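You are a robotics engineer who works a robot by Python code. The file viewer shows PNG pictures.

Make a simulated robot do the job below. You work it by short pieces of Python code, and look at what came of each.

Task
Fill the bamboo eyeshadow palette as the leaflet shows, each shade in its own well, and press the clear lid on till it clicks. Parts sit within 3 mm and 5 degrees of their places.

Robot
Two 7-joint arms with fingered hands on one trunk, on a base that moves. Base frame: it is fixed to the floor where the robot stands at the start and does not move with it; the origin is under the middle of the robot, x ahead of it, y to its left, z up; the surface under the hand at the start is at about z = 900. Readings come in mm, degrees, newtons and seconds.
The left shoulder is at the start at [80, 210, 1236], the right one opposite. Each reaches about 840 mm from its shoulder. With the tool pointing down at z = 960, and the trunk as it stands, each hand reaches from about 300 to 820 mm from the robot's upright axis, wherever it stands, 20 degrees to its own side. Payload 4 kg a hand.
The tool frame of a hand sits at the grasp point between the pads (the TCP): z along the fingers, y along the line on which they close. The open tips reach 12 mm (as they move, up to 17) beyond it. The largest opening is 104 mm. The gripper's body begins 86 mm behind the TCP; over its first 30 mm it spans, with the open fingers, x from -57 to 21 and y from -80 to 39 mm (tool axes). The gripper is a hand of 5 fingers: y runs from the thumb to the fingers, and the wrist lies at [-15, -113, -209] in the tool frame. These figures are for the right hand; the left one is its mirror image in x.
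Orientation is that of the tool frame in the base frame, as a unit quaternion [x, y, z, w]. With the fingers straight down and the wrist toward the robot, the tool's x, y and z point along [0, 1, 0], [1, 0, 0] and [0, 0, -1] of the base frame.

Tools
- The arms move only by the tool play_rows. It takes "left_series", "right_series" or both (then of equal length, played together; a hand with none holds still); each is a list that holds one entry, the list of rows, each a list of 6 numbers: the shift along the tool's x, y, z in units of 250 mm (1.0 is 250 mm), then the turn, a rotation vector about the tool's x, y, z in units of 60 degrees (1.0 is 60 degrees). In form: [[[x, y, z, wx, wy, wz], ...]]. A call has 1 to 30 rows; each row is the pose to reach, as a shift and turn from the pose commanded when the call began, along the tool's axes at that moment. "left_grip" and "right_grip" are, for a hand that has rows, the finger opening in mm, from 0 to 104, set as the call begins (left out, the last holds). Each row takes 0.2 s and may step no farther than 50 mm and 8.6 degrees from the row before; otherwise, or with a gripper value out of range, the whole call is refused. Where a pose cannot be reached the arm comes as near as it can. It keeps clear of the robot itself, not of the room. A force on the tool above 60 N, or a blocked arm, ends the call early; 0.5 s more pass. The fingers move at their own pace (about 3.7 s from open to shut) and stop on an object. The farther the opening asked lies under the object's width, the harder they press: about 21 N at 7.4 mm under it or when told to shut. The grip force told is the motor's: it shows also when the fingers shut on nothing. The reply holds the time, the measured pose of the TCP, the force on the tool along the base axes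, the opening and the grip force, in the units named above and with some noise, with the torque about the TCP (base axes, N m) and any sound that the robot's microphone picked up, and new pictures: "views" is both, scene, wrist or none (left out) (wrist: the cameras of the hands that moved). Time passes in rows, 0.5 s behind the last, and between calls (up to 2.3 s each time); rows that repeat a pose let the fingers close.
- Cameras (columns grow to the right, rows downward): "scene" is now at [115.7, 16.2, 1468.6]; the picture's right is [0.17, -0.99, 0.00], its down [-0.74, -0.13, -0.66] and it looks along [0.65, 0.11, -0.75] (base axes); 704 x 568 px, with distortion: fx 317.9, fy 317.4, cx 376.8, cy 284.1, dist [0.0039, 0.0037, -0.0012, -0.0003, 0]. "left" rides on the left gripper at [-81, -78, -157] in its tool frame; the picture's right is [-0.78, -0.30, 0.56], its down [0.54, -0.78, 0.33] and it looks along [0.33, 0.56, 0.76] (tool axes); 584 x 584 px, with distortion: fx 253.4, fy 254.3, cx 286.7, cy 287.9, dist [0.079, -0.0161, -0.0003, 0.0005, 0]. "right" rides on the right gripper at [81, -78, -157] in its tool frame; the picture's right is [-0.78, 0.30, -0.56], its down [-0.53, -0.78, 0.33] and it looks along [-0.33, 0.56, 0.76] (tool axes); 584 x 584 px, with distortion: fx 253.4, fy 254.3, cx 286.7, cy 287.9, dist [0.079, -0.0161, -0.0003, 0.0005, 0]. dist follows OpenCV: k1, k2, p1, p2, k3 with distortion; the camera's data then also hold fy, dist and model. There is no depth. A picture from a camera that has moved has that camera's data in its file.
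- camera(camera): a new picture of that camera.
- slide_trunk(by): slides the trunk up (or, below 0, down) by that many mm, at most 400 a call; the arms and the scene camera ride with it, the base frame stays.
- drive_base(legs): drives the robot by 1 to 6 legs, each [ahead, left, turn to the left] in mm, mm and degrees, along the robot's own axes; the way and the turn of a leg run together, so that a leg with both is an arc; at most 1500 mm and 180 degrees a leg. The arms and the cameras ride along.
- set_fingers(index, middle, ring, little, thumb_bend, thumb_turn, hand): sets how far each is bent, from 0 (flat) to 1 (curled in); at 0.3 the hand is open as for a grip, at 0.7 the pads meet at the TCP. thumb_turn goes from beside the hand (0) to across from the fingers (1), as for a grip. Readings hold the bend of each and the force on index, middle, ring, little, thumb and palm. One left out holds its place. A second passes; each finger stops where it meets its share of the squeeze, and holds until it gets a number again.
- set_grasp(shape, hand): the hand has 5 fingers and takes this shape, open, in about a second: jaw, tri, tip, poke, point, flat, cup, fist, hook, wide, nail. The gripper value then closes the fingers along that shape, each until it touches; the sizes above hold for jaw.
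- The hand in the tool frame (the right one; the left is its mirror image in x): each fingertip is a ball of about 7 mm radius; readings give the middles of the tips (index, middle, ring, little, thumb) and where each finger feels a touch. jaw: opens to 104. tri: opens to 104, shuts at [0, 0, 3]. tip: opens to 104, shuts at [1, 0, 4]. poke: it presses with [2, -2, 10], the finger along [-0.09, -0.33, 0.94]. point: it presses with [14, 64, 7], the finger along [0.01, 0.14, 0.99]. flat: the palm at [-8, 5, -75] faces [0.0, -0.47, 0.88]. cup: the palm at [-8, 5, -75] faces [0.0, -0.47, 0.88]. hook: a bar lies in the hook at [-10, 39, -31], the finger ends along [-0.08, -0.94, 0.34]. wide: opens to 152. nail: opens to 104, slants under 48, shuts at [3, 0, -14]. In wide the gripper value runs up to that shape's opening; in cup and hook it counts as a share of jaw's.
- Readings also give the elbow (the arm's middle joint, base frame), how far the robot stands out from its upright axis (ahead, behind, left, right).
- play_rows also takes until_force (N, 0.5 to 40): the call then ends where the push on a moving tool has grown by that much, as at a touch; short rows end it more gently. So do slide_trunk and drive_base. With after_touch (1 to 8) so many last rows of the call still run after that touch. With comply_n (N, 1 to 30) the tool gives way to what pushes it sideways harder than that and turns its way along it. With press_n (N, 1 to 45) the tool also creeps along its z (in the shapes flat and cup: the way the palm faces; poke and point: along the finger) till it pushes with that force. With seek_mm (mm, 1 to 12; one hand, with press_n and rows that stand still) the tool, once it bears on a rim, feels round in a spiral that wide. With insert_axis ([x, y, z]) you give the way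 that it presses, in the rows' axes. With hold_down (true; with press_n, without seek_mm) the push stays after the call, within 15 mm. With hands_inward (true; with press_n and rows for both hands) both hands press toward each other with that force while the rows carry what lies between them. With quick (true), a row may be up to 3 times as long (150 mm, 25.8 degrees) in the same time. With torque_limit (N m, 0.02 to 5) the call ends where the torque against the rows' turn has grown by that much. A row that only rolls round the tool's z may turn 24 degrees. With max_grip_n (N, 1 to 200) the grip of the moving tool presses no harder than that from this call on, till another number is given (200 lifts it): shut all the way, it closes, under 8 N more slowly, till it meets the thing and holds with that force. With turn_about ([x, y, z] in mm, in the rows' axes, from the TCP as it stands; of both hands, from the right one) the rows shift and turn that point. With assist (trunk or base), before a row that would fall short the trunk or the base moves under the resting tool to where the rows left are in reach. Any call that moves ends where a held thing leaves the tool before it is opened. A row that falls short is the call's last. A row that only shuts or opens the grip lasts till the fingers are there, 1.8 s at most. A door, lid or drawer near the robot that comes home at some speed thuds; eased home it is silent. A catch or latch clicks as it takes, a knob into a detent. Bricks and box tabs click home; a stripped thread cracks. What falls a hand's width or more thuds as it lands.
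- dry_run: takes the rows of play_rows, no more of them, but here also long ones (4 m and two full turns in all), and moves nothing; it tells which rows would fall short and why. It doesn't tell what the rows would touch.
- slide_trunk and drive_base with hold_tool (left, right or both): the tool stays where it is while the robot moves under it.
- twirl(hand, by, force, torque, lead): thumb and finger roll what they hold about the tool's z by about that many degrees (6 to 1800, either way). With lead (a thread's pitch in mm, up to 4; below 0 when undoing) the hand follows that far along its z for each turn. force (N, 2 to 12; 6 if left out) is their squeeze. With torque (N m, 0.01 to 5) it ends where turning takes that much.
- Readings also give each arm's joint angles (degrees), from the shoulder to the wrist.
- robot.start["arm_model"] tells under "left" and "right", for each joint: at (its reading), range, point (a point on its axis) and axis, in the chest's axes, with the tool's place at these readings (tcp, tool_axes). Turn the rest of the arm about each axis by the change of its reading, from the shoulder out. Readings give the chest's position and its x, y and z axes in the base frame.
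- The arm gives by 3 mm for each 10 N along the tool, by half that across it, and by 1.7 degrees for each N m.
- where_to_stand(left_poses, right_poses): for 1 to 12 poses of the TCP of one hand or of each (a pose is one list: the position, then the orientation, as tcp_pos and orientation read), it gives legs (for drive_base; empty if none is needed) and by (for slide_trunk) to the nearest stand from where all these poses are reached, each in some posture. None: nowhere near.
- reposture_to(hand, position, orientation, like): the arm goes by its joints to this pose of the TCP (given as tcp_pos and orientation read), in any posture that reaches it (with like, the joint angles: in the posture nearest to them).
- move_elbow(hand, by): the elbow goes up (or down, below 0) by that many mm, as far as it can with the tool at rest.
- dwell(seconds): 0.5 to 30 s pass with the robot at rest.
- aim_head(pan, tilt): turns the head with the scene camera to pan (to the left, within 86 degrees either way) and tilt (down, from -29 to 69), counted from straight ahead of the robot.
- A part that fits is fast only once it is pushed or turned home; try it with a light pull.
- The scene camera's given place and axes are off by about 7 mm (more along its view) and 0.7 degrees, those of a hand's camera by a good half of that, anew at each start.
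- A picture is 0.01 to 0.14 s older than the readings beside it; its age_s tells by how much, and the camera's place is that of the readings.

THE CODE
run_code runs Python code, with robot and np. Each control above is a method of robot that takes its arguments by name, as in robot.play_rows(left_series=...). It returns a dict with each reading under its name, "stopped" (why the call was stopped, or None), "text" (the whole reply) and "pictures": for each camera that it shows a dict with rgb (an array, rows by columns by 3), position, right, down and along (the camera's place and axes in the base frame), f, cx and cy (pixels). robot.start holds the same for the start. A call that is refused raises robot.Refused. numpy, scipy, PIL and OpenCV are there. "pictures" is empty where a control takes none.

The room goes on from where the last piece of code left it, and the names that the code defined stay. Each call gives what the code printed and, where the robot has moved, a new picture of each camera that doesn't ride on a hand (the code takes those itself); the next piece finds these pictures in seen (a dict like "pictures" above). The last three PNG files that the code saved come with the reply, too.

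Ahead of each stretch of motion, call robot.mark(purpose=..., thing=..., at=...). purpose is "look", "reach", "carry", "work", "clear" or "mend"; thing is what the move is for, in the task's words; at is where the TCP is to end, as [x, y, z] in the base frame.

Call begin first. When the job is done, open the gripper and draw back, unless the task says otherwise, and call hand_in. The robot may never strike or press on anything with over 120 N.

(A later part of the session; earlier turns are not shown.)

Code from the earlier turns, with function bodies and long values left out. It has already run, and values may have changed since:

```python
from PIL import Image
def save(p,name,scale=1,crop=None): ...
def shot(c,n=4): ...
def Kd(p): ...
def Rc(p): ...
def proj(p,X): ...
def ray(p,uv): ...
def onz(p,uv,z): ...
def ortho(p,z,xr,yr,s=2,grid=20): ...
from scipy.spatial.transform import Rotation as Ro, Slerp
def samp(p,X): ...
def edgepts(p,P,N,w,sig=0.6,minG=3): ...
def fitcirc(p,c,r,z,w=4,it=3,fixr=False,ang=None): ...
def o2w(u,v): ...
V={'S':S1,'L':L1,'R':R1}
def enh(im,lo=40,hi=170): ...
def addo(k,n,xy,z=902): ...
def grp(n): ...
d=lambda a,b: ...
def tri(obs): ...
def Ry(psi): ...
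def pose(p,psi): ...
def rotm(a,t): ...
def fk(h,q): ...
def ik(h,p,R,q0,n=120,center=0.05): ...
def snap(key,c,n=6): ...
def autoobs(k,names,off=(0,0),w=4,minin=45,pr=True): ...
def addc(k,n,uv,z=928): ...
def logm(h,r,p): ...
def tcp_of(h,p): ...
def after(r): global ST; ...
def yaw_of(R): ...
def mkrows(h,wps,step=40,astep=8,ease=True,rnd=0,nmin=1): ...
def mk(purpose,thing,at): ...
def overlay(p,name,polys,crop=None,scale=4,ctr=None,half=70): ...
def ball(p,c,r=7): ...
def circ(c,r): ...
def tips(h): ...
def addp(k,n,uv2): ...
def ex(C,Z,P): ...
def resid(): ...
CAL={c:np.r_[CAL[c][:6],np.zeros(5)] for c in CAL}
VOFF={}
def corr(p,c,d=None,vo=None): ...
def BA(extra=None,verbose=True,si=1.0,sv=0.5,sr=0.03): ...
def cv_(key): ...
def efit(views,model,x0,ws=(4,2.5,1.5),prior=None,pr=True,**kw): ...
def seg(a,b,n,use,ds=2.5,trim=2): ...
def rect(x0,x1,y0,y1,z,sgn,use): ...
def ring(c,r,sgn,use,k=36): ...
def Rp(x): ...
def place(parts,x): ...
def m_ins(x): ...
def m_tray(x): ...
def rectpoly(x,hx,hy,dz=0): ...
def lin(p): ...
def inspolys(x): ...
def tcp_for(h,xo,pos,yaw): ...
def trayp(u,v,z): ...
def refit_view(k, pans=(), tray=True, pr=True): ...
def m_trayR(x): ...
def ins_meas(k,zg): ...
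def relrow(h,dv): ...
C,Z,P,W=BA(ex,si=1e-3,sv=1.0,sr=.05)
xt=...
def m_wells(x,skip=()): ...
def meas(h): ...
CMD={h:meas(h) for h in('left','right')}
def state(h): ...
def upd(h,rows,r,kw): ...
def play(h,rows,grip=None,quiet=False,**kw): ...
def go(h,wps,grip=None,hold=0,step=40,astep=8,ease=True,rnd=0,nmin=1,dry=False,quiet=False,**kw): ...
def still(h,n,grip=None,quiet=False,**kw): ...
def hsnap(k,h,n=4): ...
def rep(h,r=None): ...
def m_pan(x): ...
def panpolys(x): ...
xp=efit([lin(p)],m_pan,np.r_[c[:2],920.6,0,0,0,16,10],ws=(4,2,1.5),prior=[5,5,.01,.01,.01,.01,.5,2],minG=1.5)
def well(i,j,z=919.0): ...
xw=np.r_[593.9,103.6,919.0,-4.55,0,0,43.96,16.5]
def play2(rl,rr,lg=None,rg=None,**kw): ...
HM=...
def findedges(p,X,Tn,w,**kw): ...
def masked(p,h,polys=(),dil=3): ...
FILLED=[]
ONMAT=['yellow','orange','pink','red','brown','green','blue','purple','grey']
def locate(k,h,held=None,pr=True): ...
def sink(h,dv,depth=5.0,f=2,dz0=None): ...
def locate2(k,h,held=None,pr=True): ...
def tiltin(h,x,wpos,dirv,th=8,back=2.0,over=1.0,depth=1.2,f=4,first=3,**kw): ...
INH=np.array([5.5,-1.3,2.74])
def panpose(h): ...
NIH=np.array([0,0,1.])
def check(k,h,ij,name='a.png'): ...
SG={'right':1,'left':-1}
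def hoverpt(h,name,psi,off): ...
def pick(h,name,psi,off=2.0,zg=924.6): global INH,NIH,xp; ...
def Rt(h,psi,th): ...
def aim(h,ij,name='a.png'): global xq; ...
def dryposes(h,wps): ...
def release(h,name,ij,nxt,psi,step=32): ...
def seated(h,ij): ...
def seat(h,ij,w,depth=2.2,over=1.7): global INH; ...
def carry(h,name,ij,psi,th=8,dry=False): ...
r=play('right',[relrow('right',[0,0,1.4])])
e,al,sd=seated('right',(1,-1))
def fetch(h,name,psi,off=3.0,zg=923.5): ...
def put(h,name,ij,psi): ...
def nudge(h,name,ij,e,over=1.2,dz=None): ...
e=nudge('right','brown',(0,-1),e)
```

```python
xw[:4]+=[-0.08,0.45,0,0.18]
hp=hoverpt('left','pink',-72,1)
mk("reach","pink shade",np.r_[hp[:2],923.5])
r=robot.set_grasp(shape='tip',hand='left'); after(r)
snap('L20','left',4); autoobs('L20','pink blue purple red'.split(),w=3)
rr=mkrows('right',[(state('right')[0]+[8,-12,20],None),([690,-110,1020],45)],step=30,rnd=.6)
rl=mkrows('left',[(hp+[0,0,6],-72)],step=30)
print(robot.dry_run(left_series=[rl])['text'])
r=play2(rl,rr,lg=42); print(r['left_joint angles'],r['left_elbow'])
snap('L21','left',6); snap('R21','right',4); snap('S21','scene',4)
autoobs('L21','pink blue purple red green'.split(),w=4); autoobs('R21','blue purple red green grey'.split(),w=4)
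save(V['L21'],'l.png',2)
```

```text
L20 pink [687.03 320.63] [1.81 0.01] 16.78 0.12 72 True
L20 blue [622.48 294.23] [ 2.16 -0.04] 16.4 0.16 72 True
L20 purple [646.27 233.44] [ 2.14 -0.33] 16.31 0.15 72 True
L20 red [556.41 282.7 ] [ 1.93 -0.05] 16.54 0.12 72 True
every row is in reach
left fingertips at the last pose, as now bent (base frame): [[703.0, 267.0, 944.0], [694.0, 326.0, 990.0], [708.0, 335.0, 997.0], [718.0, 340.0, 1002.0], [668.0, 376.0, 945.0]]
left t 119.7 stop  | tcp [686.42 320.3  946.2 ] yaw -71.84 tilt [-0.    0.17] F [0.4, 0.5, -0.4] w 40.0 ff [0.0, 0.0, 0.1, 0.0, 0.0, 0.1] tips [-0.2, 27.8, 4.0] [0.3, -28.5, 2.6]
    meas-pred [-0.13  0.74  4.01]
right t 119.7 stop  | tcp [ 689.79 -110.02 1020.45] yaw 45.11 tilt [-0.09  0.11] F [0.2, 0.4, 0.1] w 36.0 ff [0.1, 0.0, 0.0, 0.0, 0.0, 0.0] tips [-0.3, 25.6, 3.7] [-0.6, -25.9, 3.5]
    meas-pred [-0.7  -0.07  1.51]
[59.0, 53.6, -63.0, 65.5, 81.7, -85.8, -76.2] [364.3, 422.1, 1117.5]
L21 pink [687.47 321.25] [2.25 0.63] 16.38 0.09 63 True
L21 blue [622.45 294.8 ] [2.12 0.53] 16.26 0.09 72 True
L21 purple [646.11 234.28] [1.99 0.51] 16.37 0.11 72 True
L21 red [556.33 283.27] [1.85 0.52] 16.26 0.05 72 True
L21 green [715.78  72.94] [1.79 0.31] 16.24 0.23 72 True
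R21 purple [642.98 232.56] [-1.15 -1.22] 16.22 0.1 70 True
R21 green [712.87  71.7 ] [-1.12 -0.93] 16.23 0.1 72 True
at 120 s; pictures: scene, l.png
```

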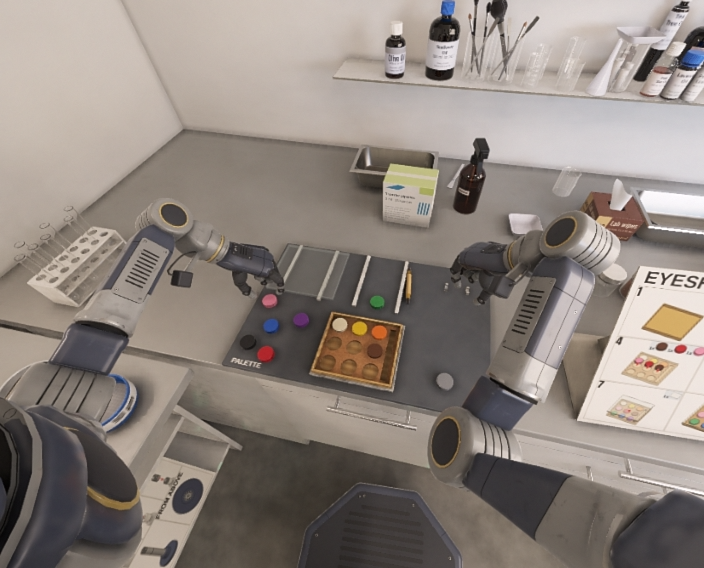

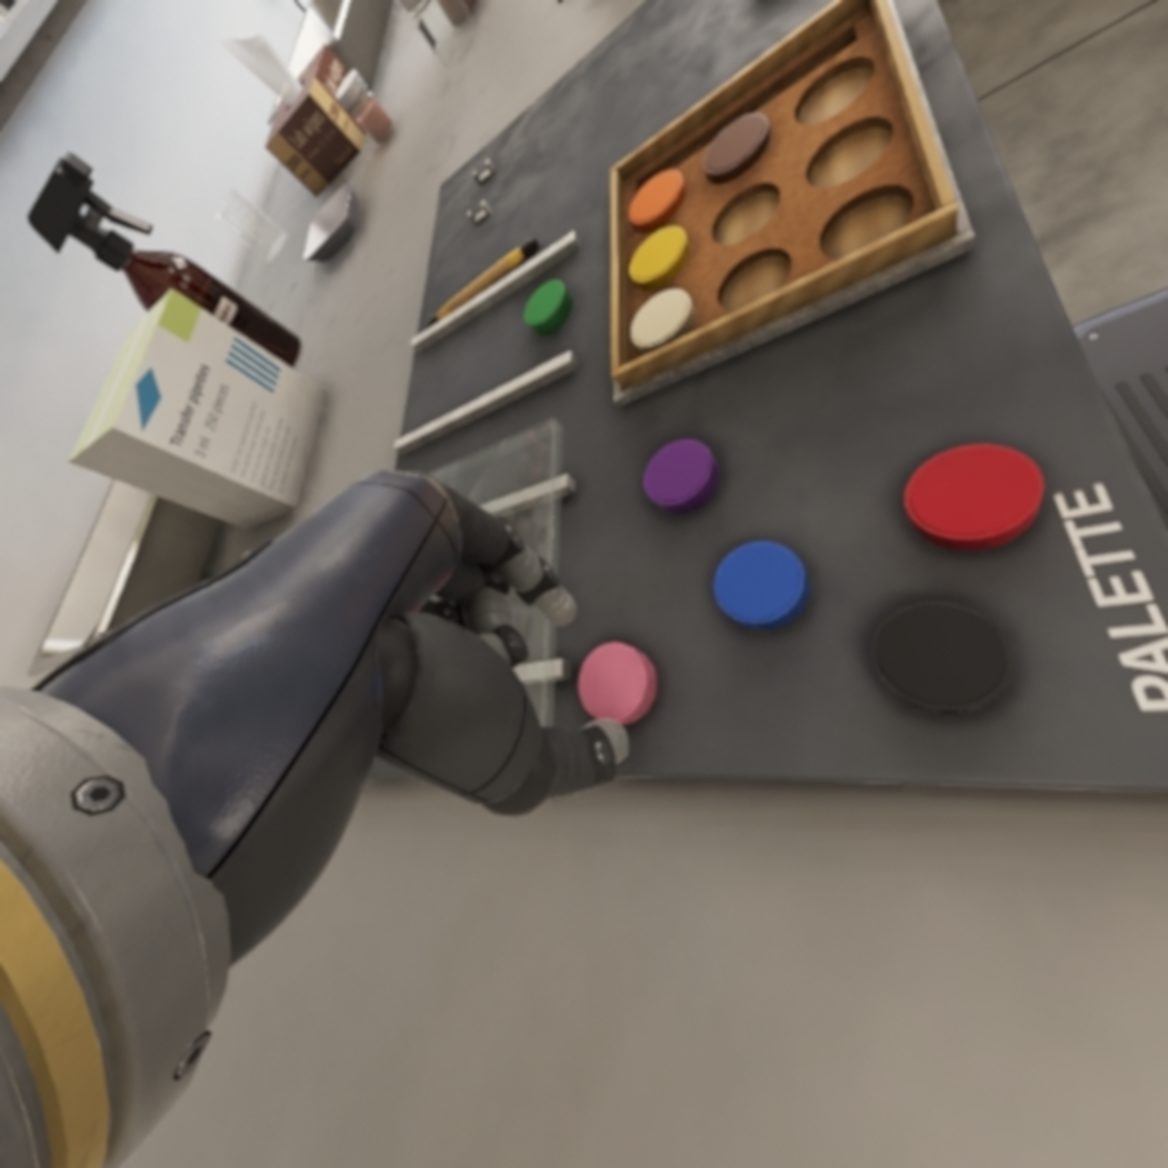

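```python
Pold=dict(P)
C,Z,P,W=BA(ex,si=1e-3,sv=1.0,sr=.05); CAL.update(C); VOFF.update(W); print(W['L21'],W['R21'],P['purple']-Pold['purple'])
HM['left']=np.c_[570-HM['right'][:,0],HM['right'][:,1]-5]
pm=meas('left')[0]; print(pm,state('left')[0],pm+W['L21'][:3])
CMD['left']=(pm+W['L21'][:3],CMD['left'][1])
p=hsnap('tmp','left'); T=tips('left')
overlay(p,'a.png',[ball(p,t,7.2) for t in T]+[circ(P['pink'],16)],ctr=np.mean(T,0),scale=8,half=60);
```

```text
scene [-1.12  2.31 12.9   0.26  0.03  0.38  0.   -0.   -0.   -0.   -0.  ] 
    sd [1.38 1.02 1.55 0.07 0.1  0.1  0.   0.   0.   0.   0.  ]
left [ 0.79  0.71  0.49  0.01  0.09  0.25  0.    0.   -0.   -0.    0.  ] 
    sd [0.96 0.83 1.14 0.09 0.08 0.1  0.   0.   0.   0.   0.  ]
right [ 1.63 -2.44  8.48 -0.07  0.37  0.15  0.   -0.   -0.   -0.    0.  ] 
    sd [0.64 0.61 0.82 0.07 0.06 0.1  0.   0.   0.   0.   0.  ]
{'h': (915.1, 0.4), 'lNR': (920.6, 2.0), 'm': (907.9, 1.2), 'pan': (920.7, 0.4), 'r': (918.4, 0.9), 't': (926.7, 0.5)} cost 68.29276755670747
[-0.45 -0.57 -0.18 -0.01  0.    0.02] [ 0.66  0.38  0.21  0.01 -0.01 -0.01] [ 0.72 -0.4   0.03]
[686.33 320.81 949.01] [686.42 320.3  946.2 ] [685.88 320.24 948.83]
at 120 s; pictures: a.png
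```

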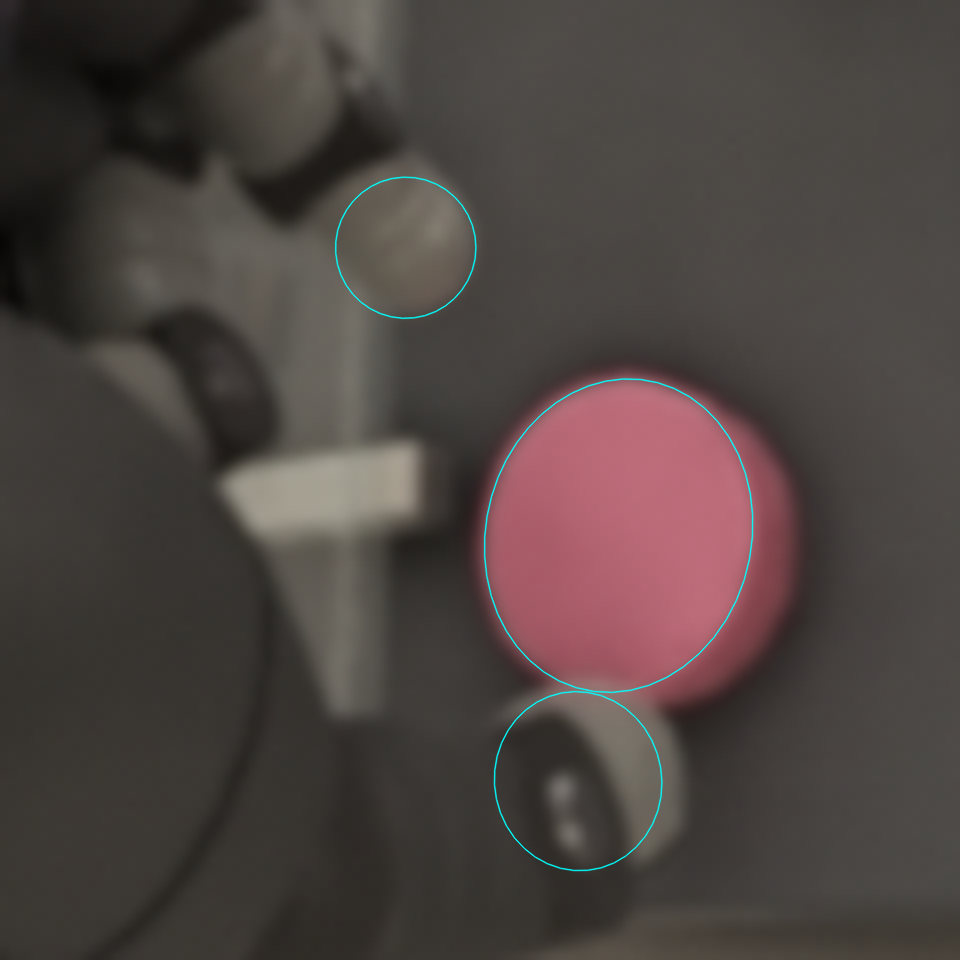

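```python
xt[:2]+=[0.65,-0.35]; xw[:2]+=[0.65,-0.35]
def fixpose(h,pr=True):
    hsnap('fx',h); Tm,xl=locate('fx',h,None,pr=False); p0,Ra=state(h); sh=Tm(p0)-p0
    if pr: print('fixpose',sh,'meas',meas(h)[0]-(p0-sh))
    if np.linalg.norm(meas(h)[0]-(p0-sh))<4: CMD[h]=(p0-sh,Ra)
def pick(h,name,psi,off=2.0,zg=923.5):
    global xp,INH,NIH
    ONMAT.remove(name); fixpose(h); p=hsnap('pk',h)
    x=efit([masked(p,h)],m_pan,np.r_[P[name][:2],920.6,0,0,0,15.95,9.6],ws=(5,3,2,1.5),prior=[5,5,.01,.01,.01,.01,.3,.3],minG=.5,pr=False)
    print(name,'seen',x[:2],'vs',P[name][:2],'r,h',x[6:]); assert np.linalg.norm(x[:2]-P[name][:2])<4.5
    t=x[:3]+Ry(psi)@np.array([-off*SG[h],0.9,0]); t[2]=zg
    go(h,[(t,psi)],step=8,quiet=True); fixpose(h)
    if state(h)[0][2]>zg+0.8: go(h,[(t,psi)],quiet=True)
    r=still(h,3,grip=0,max_grip_n=5.5); fixpose(h)
    p=hsnap('pk2',h)
    xp=efit([masked(p,h)],m_pan,x,ws=(4,2,1.5),prior=[5,5,.01,.01,.01,.01,.3,.5],minG=.5,pr=False)
    p0,Ra=state(h); INH=Ra.T@(xp[:3]-p0); NIH=Ra.T@[0,0,-1]; print('in hand',INH,xp[6:])
    overlay(p,'g.png',panpolys(xp),ctr=xp[:3],half=45,scale=6)
    assert 22<r[h+'_width']<31 and r[h+'_finger forces'][0]>2
pick('left','pink',-72,off=1.2)
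e=put('left','pink',(0,1),-33.5)
```

```text
fixpose [ 0.18 -0.3  -0.36] meas [ 0.63  0.27 -0.19]
pink seen [686.37 320.31] vs [686.09 320.16] r,h [15.87  9.59]
fixpose [-0.01  0.24  0.79] meas [-0.4  -0.35 -0.12]
left t 122.8 stop  | tcp [687.79 319.3  922.35] yaw -72.13 tilt [-0.01 -0.3 ] F [-0.3, 0.5, 2.7] w 26.7 ff [5.6, 0.0, 0.0, 0.0, 7.1, 0.0] tips [-0.7, 20.0, 4.2] [-0.2, -23.6, 2.4]
    left_mean force [-0.27, 0.83, 2.57]
    left_touch [[-0.3, 15.3, 4.6], None, None, None, [-2.3, -19.7, 5.7]]
    meas-pred [ 0.51 -0.12  0.1 ]
fixpose [-0.21  0.05 -0.65] meas [ 0.14 -0.03 -0.58]
in hand [-0.99 -0.14  2.4 ] [15.92  9.63]
left t 126.0 stop  | tcp [598.58 148.26 937.25] yaw -33.49 tilt [4.45 6.66] F [-0.7, 0.5, -0.6] w 26.3 ff [5.6, 0.0, 0.1, 0.0, 5.6, 0.0] tips [0.1, 20.1, 4.1] [-0.2, -22.7, 3.0]
    left_touch [[0.0, 15.0, 3.6], None, None, None, [-0.4, -17.1, 3.2]]
    meas-pred [ 0.97  0.33 -0.55]
insert vs model [-0.   -0.1  -0.01 -0.12]
view shift [-1.    0.37  0.16] in hand [-1.25  0.04  2.33] tilt [ 7.52 -4.39] [ 6.9  -4.26] well-bottom [-2.22 -1.34 -5.74]
left t 127.5 stop stopped in row 5 (left hand): the force on the tool changed by as much | tcp [597.82 148.48 931.27] yaw -33.51 tilt [4.46 6.56] F [-0.5, 0.2, 0.9] w 26.1 ff [7.4, 0.0, 0.1, 0.0, 6.1, 0.0] tips [0.1, 20.1, 4.1] [-0.2, -22.7, 3.0]
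    left_touch [[-0.9, 16.6, 5.4], None, None, None, [-1.9, -17.4, 4.0]]
    meas-pred [ 1.98  0.43 -1.52]
insert vs model [-0.03 -0.06 -0.03 -0.06]
moved in hand [0.1  0.09 0.01] along,side,depth -1.96 -0.10 -0.87
NOT RELEASED
at 128 s; pictures: scene, g.png, a.png, b.png
```

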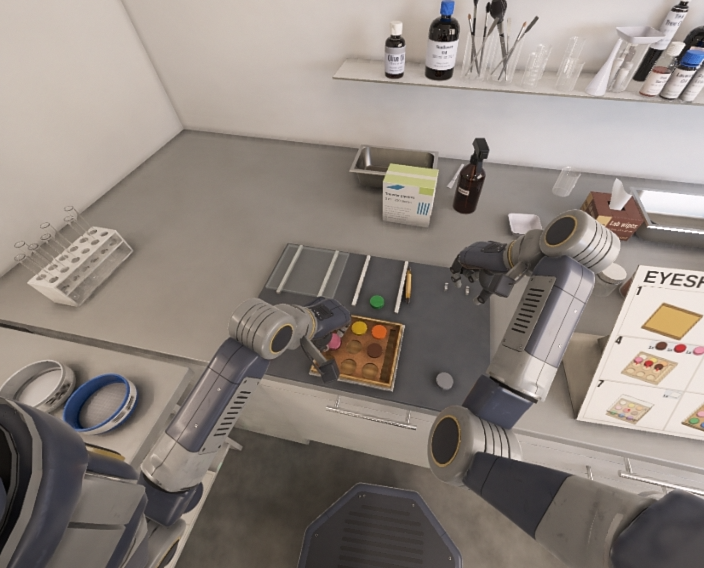

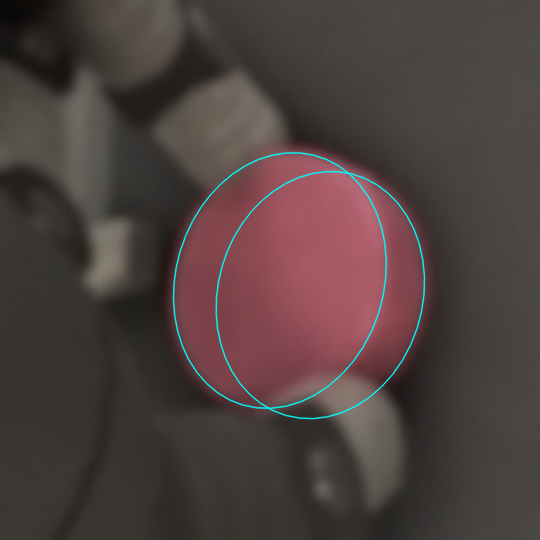

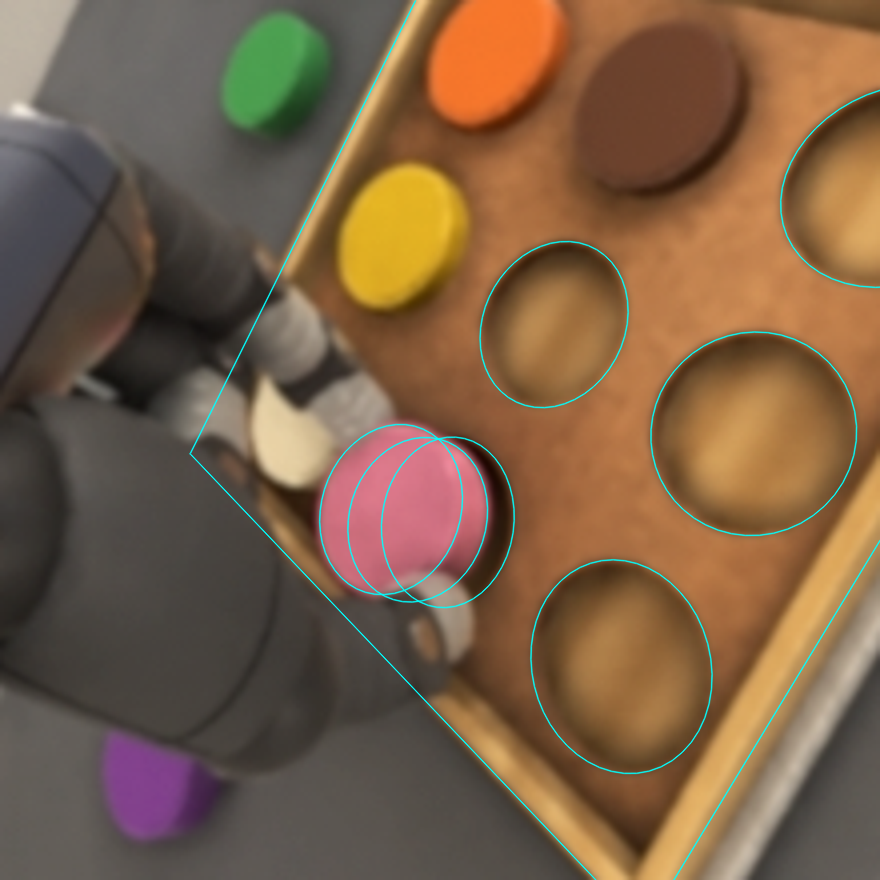

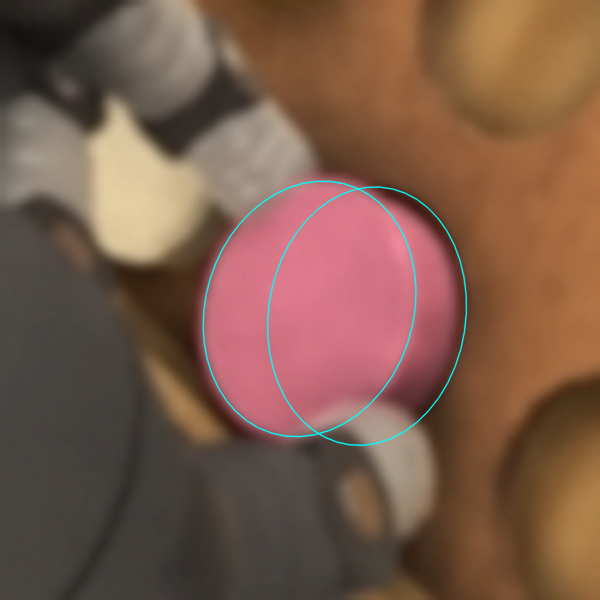

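```python
h='left'; dirv=state(h)[1][:,0]*SG[h]; dirv[2]=0; d_=np.r_[e[:2],0]+dirv*1.5
r=play(h,[relrow(h,d_*.5+[0,0,.5]),relrow(h,d_+[0,0,.5])])
e,al,sd=seated(h,(0,1))
if al>-0.35 and al<1.3 and abs(sd)<0.8 and e[2]>-1.6: release(h,'pink',(0,1),None,None)
```

```text
left t 128.2 stop  | tcp [596.07 146.14 931.67] yaw -33.50 tilt [4.54 6.65] F [0.6, 0.9, 4.6] w 26.0 ff [8.6, 0.0, 0.0, 0.0, 7.1, 0.1] tips [0.1, 20.1, 4.1] [-0.2, -22.7, 3.0]
    left_touch [[-1.3, 16.8, 6.6], None, None, None, [-0.7, -18.0, 4.8]]
    meas-pred [ 0.25  1.99 -0.35]
insert vs model [-0.05 -0.09  0.01 -0.04]
moved in hand [0.52 0.41 0.01] along,side,depth -0.32 -0.23 -0.75
insert vs model [-0.03 -0.09 -0.02 -0.06]
pan vs seat [-0.19  0.55 -0.06] tilt [ 0.65 -1.59] r 15.94148198321074
at 131 s; pictures: scene, b.png, c.png
```

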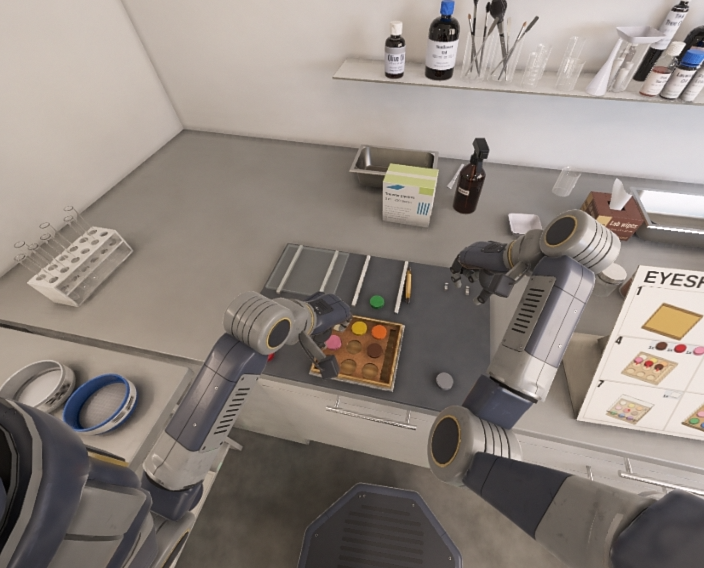

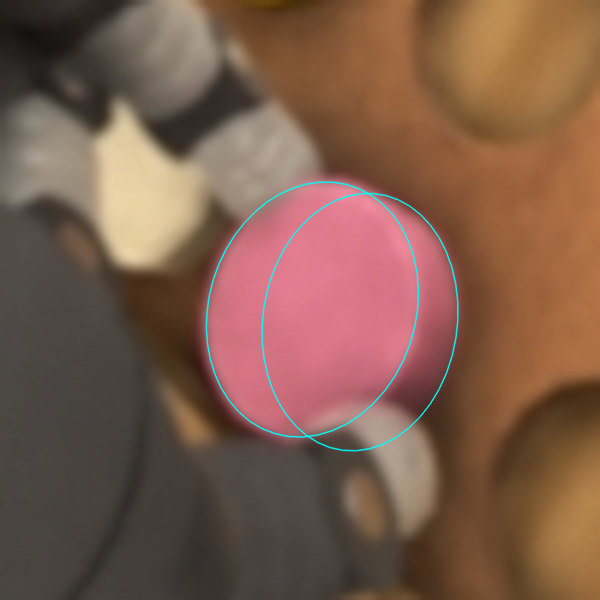

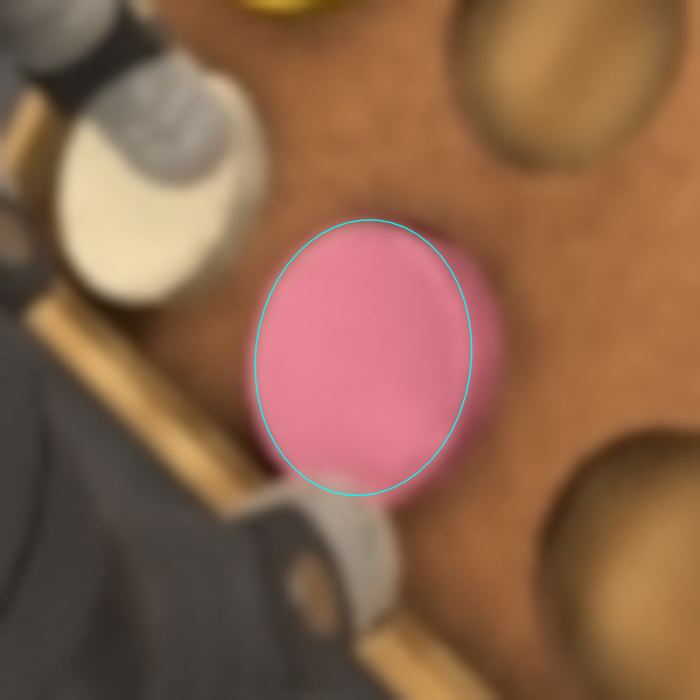

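```python
def checkall(h,name='c.png'):
    p=hsnap('ca',h,6); Tm,xl=locate('ca',h,None,pr=False); polys=[]
    for ij in FILLED:
        x0=np.r_[Tm(well(*ij,z=924.2)),0,0,0,15.95,5.6]
        try: x=efit([masked(p,h)],lambda x:place([ring([0,0,0],x[6],1,-1,60)],x),x0,ws=(3,2,1.5),prior=[.3,.3,3,.01,.01,.01,.05,.05],minG=.7,pr=False)
        except Exception as ex_: print(ij,'n/a'); continue
        print(ij,x[:3]-x0[:3]); polys.append(circ(x0[:3],15.95))
    overlay(p,name,polys,ctr=xw[:3],half=110,scale=5)
checkall('right')
```

```text
(1, 1) [ 0.53 -0.11  0.36]
(1, 0) [ 0.16 -0.1   0.04]
(1, -1) [-0.32  0.08 -0.14]
(0, -1) [-0.1  -0.05  1.01]
(0, 1) [-0.19  0.05  0.93]
at 131 s; pictures: c.png
```

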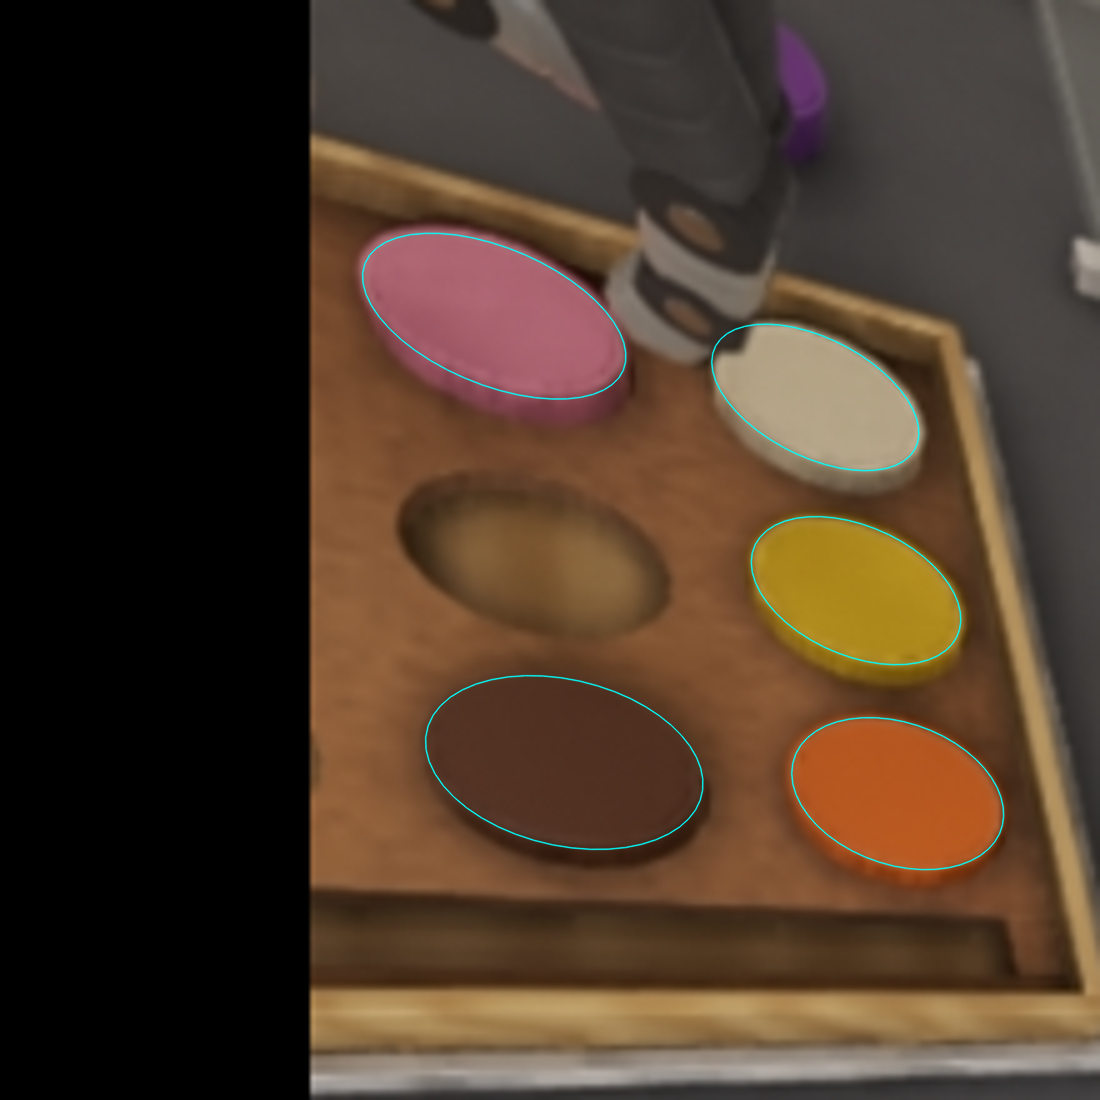

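```python
def located(k,h):
    Tm,xl=locate(k,h,None,pr=False); p=cv_(k); c=xw[:3]; R=Rp(xl); q=dict(p)
    q['position']=R.T@(p['position']-c-xl[:3])+c
    for a in('right','down','along'): q[a]=R.T@p[a]
    return q
hsnap('cl','left',6); vl=located('cl','left'); vr=located('ca','right')
for ij in FILLED:
    x0=np.r_[well(*ij,z=924.2),0,0,0,15.95,5.6]
    x=efit([masked(vl,'left'),masked(vr,'right')],lambda x:place([ring([0,0,0],x[6],1,-1,90)],x),x0,ws=(3,2,1.5),prior=[2,2,3,.01,10,10,.05,.05],minG=.7,pr=False)
    print(ij,x[:3]-x0[:3],x[4:6])
a=overlay(vl,None,[panpolys(x)[0],circ(well(0,1),16.5)],ctr=x[:3],half=45,scale=7); b=overlay(vr,None,[panpolys(x)[0],circ(well(0,1),16.5)],ctr=x[:3],half=45,scale=7)
c_=overlay(vl,None,[],ctr=x[:3],half=45,scale=7); d_=overlay(vr,None,[],ctr=x[:3],half=45,scale=7)
Image.fromarray(np.vstack([np.hstack([a,b]),np.hstack([c_,d_])])).save('a.png')
```

```text
(1, 1) [ 0.62 -0.3  -0.03] [ 2.35 -0.27]
(1, 0) [ 0.04 -0.78  0.64] [0.55 0.32]
(1, -1) [-0.55 -0.64  0.65] [0.75 0.3 ]
(0, -1) [0.22 0.57 0.51] [-2.83  3.73]
(0, 1) [-0.32  0.48  0.58] [ 0.08 -1.29]
at 131 s; pictures: a.png
```

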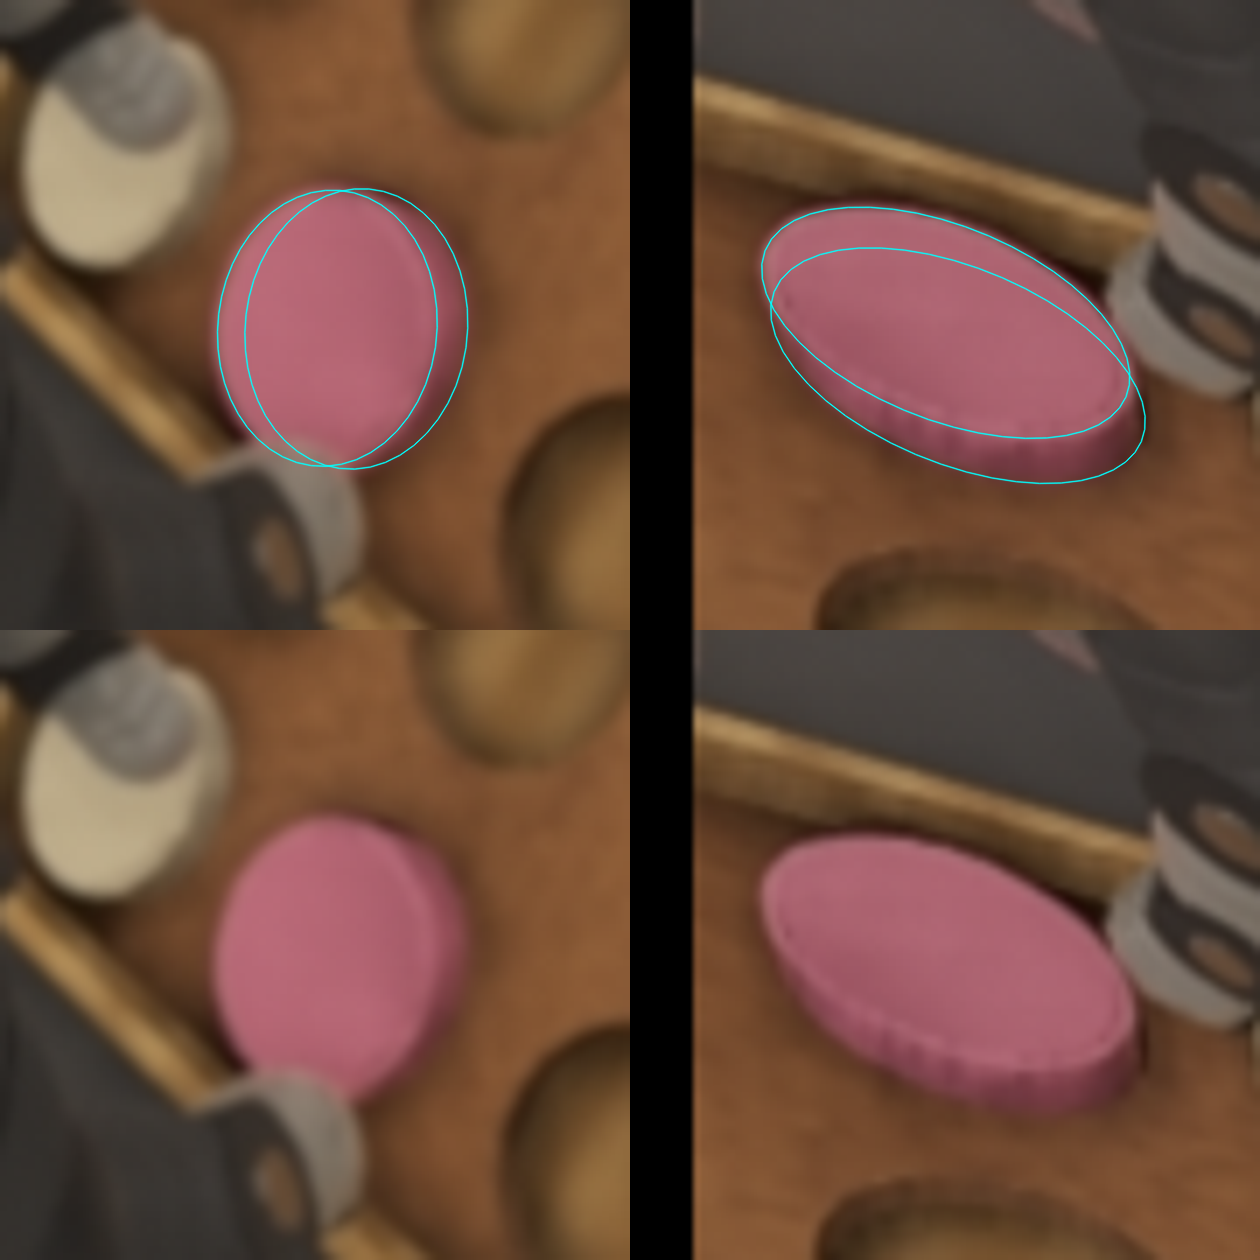

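```python
def tiltin(h,x,wpos,dirv,th=8,back=2.0,over=1.0,depth=1.2,f=5,first=2,**kw):
    p0,Ra=state(h); b0=x[:3]+Rp(x)@[0,0,-10]; dirv=np.r_[dirv[:2],0]/np.linalg.norm(dirv[:2]); ax=np.cross([0,0,1],dirv)
    def row(s,z,t):
        D=Ro.from_rotvec(ax*np.radians(t)).as_matrix()@Rp(x).T; b=wpos+dirv*s+[0,0,z]
        p=b+D@(p0-b0); return np.r_[Ra.T@(p-p0)/250,np.degrees(Ro.from_matrix(Ra.T@D@Ra).as_rotvec())/60]
    zs=max(-0.3,0.9-depth)
    r1=row(-back,zs+1.3,th); rows=[r1*(i+1)/first for i in range(first)]
    rows+=[row(-back*.7,zs+.2,th),row(0,zs,th),row(over,zs,th),row(over,-depth,th)]
    return play(h,[list(map(float,q)) for q in rows],until_force=6)
def put(h,name,ij,psi):
    carry(h,name,ij,psi); w=aim(h,ij)
    dep=float(np.clip(INH[2]+abs(INH[0])*.14-(3.3 if h=='left' else 2.8)+0.4,0,2.2))
    e,al,sd=seat(h,ij,w,depth=dep,over=1.9)
    if -0.4<al<1.4 and abs(sd)<0.8 and e[2]>-1.2: release(h,name,ij,None,None)
    else: print('NOT RELEASED')
    return e
fetch('left','red',-49,3,924.0)
e=put('left','red',(0,0),-49.4)
```

```text
fixpose [-0.91  1.    1.5 ] meas [-0.75  0.9  -0.8 ]
red seen [555.9  281.14] vs [555.31 282.45] r,h [15.76  9.5 ]
fixpose [ 1.03  0.81 -0.37] meas [0.34 1.39 0.26]
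left t 136.7 stop  | tcp [557.6  282.27 924.83] yaw -48.85 tilt [ 0.12 -0.  ] F [-0.3, -0.1, 0.2] w 23.7 ff [5.8, 0.1, 0.0, 0.0, 5.7, 0.1] tips [-0.6, 20.6, 4.3] [-0.2, -22.4, 2.8]
    left_mean force [0.02, 0.07, 0.36]
    left_touch [[0.5, 15.0, 4.8], None, None, None, [-0.4, -15.9, 4.7]]
    meas-pred [0.58 1.32 0.63]
fixpose [-0.03  0.54 -0.28] meas [0.38 1.47 0.16]
in hand [-1.5   0.09  4.51] [15.7   9.84]
left t 139.7 stop  | tcp [594.57 104.24 939.67] yaw -49.40 tilt [6.04 5.12] F [0.7, 0.1, 0.2] w 23.7 ff [5.8, 0.0, 0.0, 0.0, 5.5, 0.1] tips [-0.6, 20.6, 4.3] [-0.2, -22.4, 2.8]
    left_touch [[-0.6, 15.0, 5.1], None, None, None, [0.5, -16.8, 5.1]]
    meas-pred [-2.35 -0.44  0.28]
insert vs model [-0.02 -0.11 -0.04 -0.09]
view shift [0.63 0.06 0.04] in hand [-1.48 -0.15  4.42] tilt [ 5.2  -6.43] [ 5.12 -5.92] well-bottom [-0.12 -1.4  -6.19]
left t 141.3 stop  | tcp [593.25 101.92 931.47] yaw -49.44 tilt [6.12 5.16] F [0.0, -0.3, 0.3] w 23.7 ff [5.7, 0.0, 0.1, 0.1, 5.5, 0.1] tips [-0.6, 20.6, 4.3] [-0.2, -22.4, 2.8]
    left_touch [[-0.1, 14.9, 5.3], None, None, None, [0.2, -16.0, 4.7]]
    meas-pred [ 0.78  1.09 -0.62]
insert vs model [ 0.04 -0.06  0.03 -0.01]
moved in hand [0.25 0.01 0.01] along,side,depth 0.13 0.51 0.88
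insert vs model [ 0.06  0.06 -0.01 -0.01]
pan vs seat [ 0.06 -0.36  0.33] tilt [ 0.19 -1.95] r 15.904503675029183
at 144 s; pictures: scene, a.png, b.png, c.png
```

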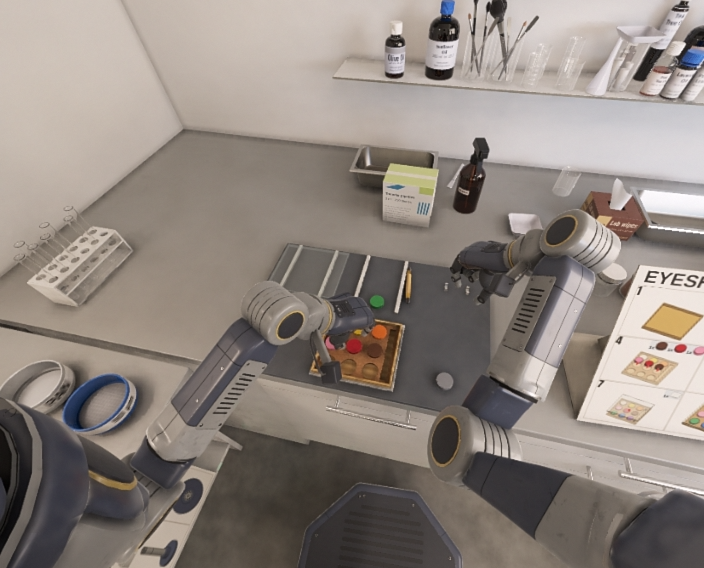

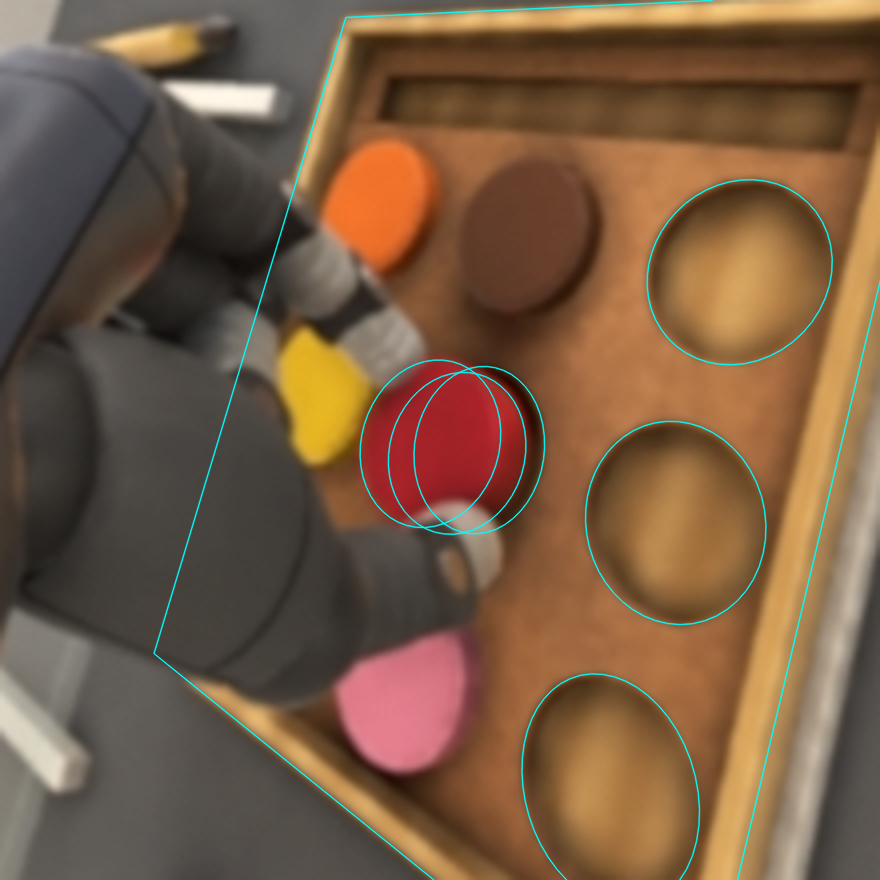

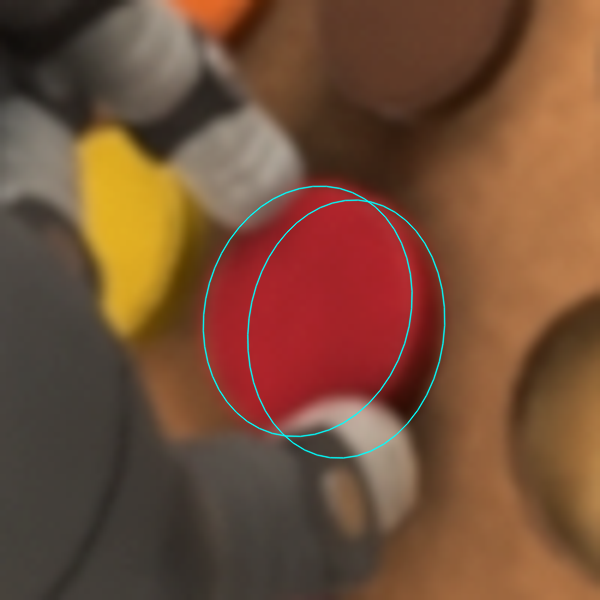

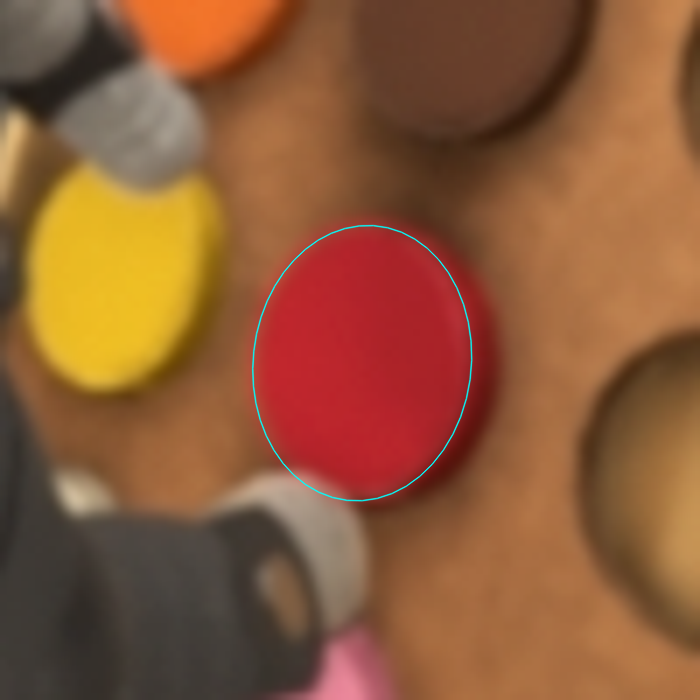

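```python
fetch('left','purple',-50,3,923.5)
e=put('left','purple',(-1,-1),-62)
```

```text
fixpose [ 1.3   0.91 -0.99] meas [ 1.56  0.56 -0.24]
purple seen [645.63 232.64] vs [644.84 233.38] r,h [15.77  9.49]
fixpose [-0.98 -0.31 -0.08] meas [-0.01 -0.42 -1.23]
left t 148.8 stop  | tcp [649.91 234.09 922.72] yaw -50.02 tilt [0.01 0.07] F [0.3, -0.3, 0.3] w 26.0 ff [5.1, 0.0, 0.0, 0.0, 5.2, 0.0] tips [-0.5, 19.2, 4.0] [-0.3, -22.0, 3.3]
    left_mean force [-0.03, -0.1, 0.15]
    left_touch [[-1.9, 14.9, 4.0], None, None, None, [-1.6, -16.1, 3.2]]
    meas-pred [ 0.04 -0.2  -1.2 ]
fixpose [ 0.   -0.22 -0.44] meas [ 0.03 -0.35 -1.28]
in hand [-5.33 -0.06  2.56] [15.94  9.48]
left t 151.4 stop  | tcp [551.47  65.03 938.23] yaw -61.87 tilt [6.88 3.91] F [0.2, 0.1, -0.9] w 26.0 ff [5.1, 0.0, 0.0, 0.0, 5.2, 0.0] tips [-0.5, 19.2, 4.0] [-0.3, -22.0, 3.3]
    left_touch [[-1.1, 14.7, 4.0], None, None, None, [-1.2, -15.7, 3.0]]
    meas-pred [-1.84 -0.97  0.16]
insert vs model [-0.12  0.15 -0.03 -0.03]
view shift [-0.45  0.35  0.26] in hand [-5.27 -0.11  2.56] tilt [ 4.16 -6.24] [ 3.85 -6.86] well-bottom [-1.8  -0.13 -5.81]
left t 152.7 stop  | tcp [547.82  63.9  932.08] yaw -61.83 tilt [7.25 3.88] F [1.0, -0.4, 0.9] w 26.2 ff [5.7, 0.0, 0.0, 0.0, 5.0, 0.1] tips [-0.5, 19.2, 4.0] [0.5, -22.8, 4.1]
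    left_touch [[-0.9, 14.9, 4.9], None, None, None, [-0.6, -16.0, 3.3]]
    meas-pred [-0.27 -0.52  0.23]
insert vs model [-0.01  0.15 -0.01 -0.07]
moved in hand [ 1.53 -0.47  0.01] along,side,depth -0.46 1.14 0.13
NOT RELEASED
at 153 s; pictures: scene, g.png, a.png, b.png
```

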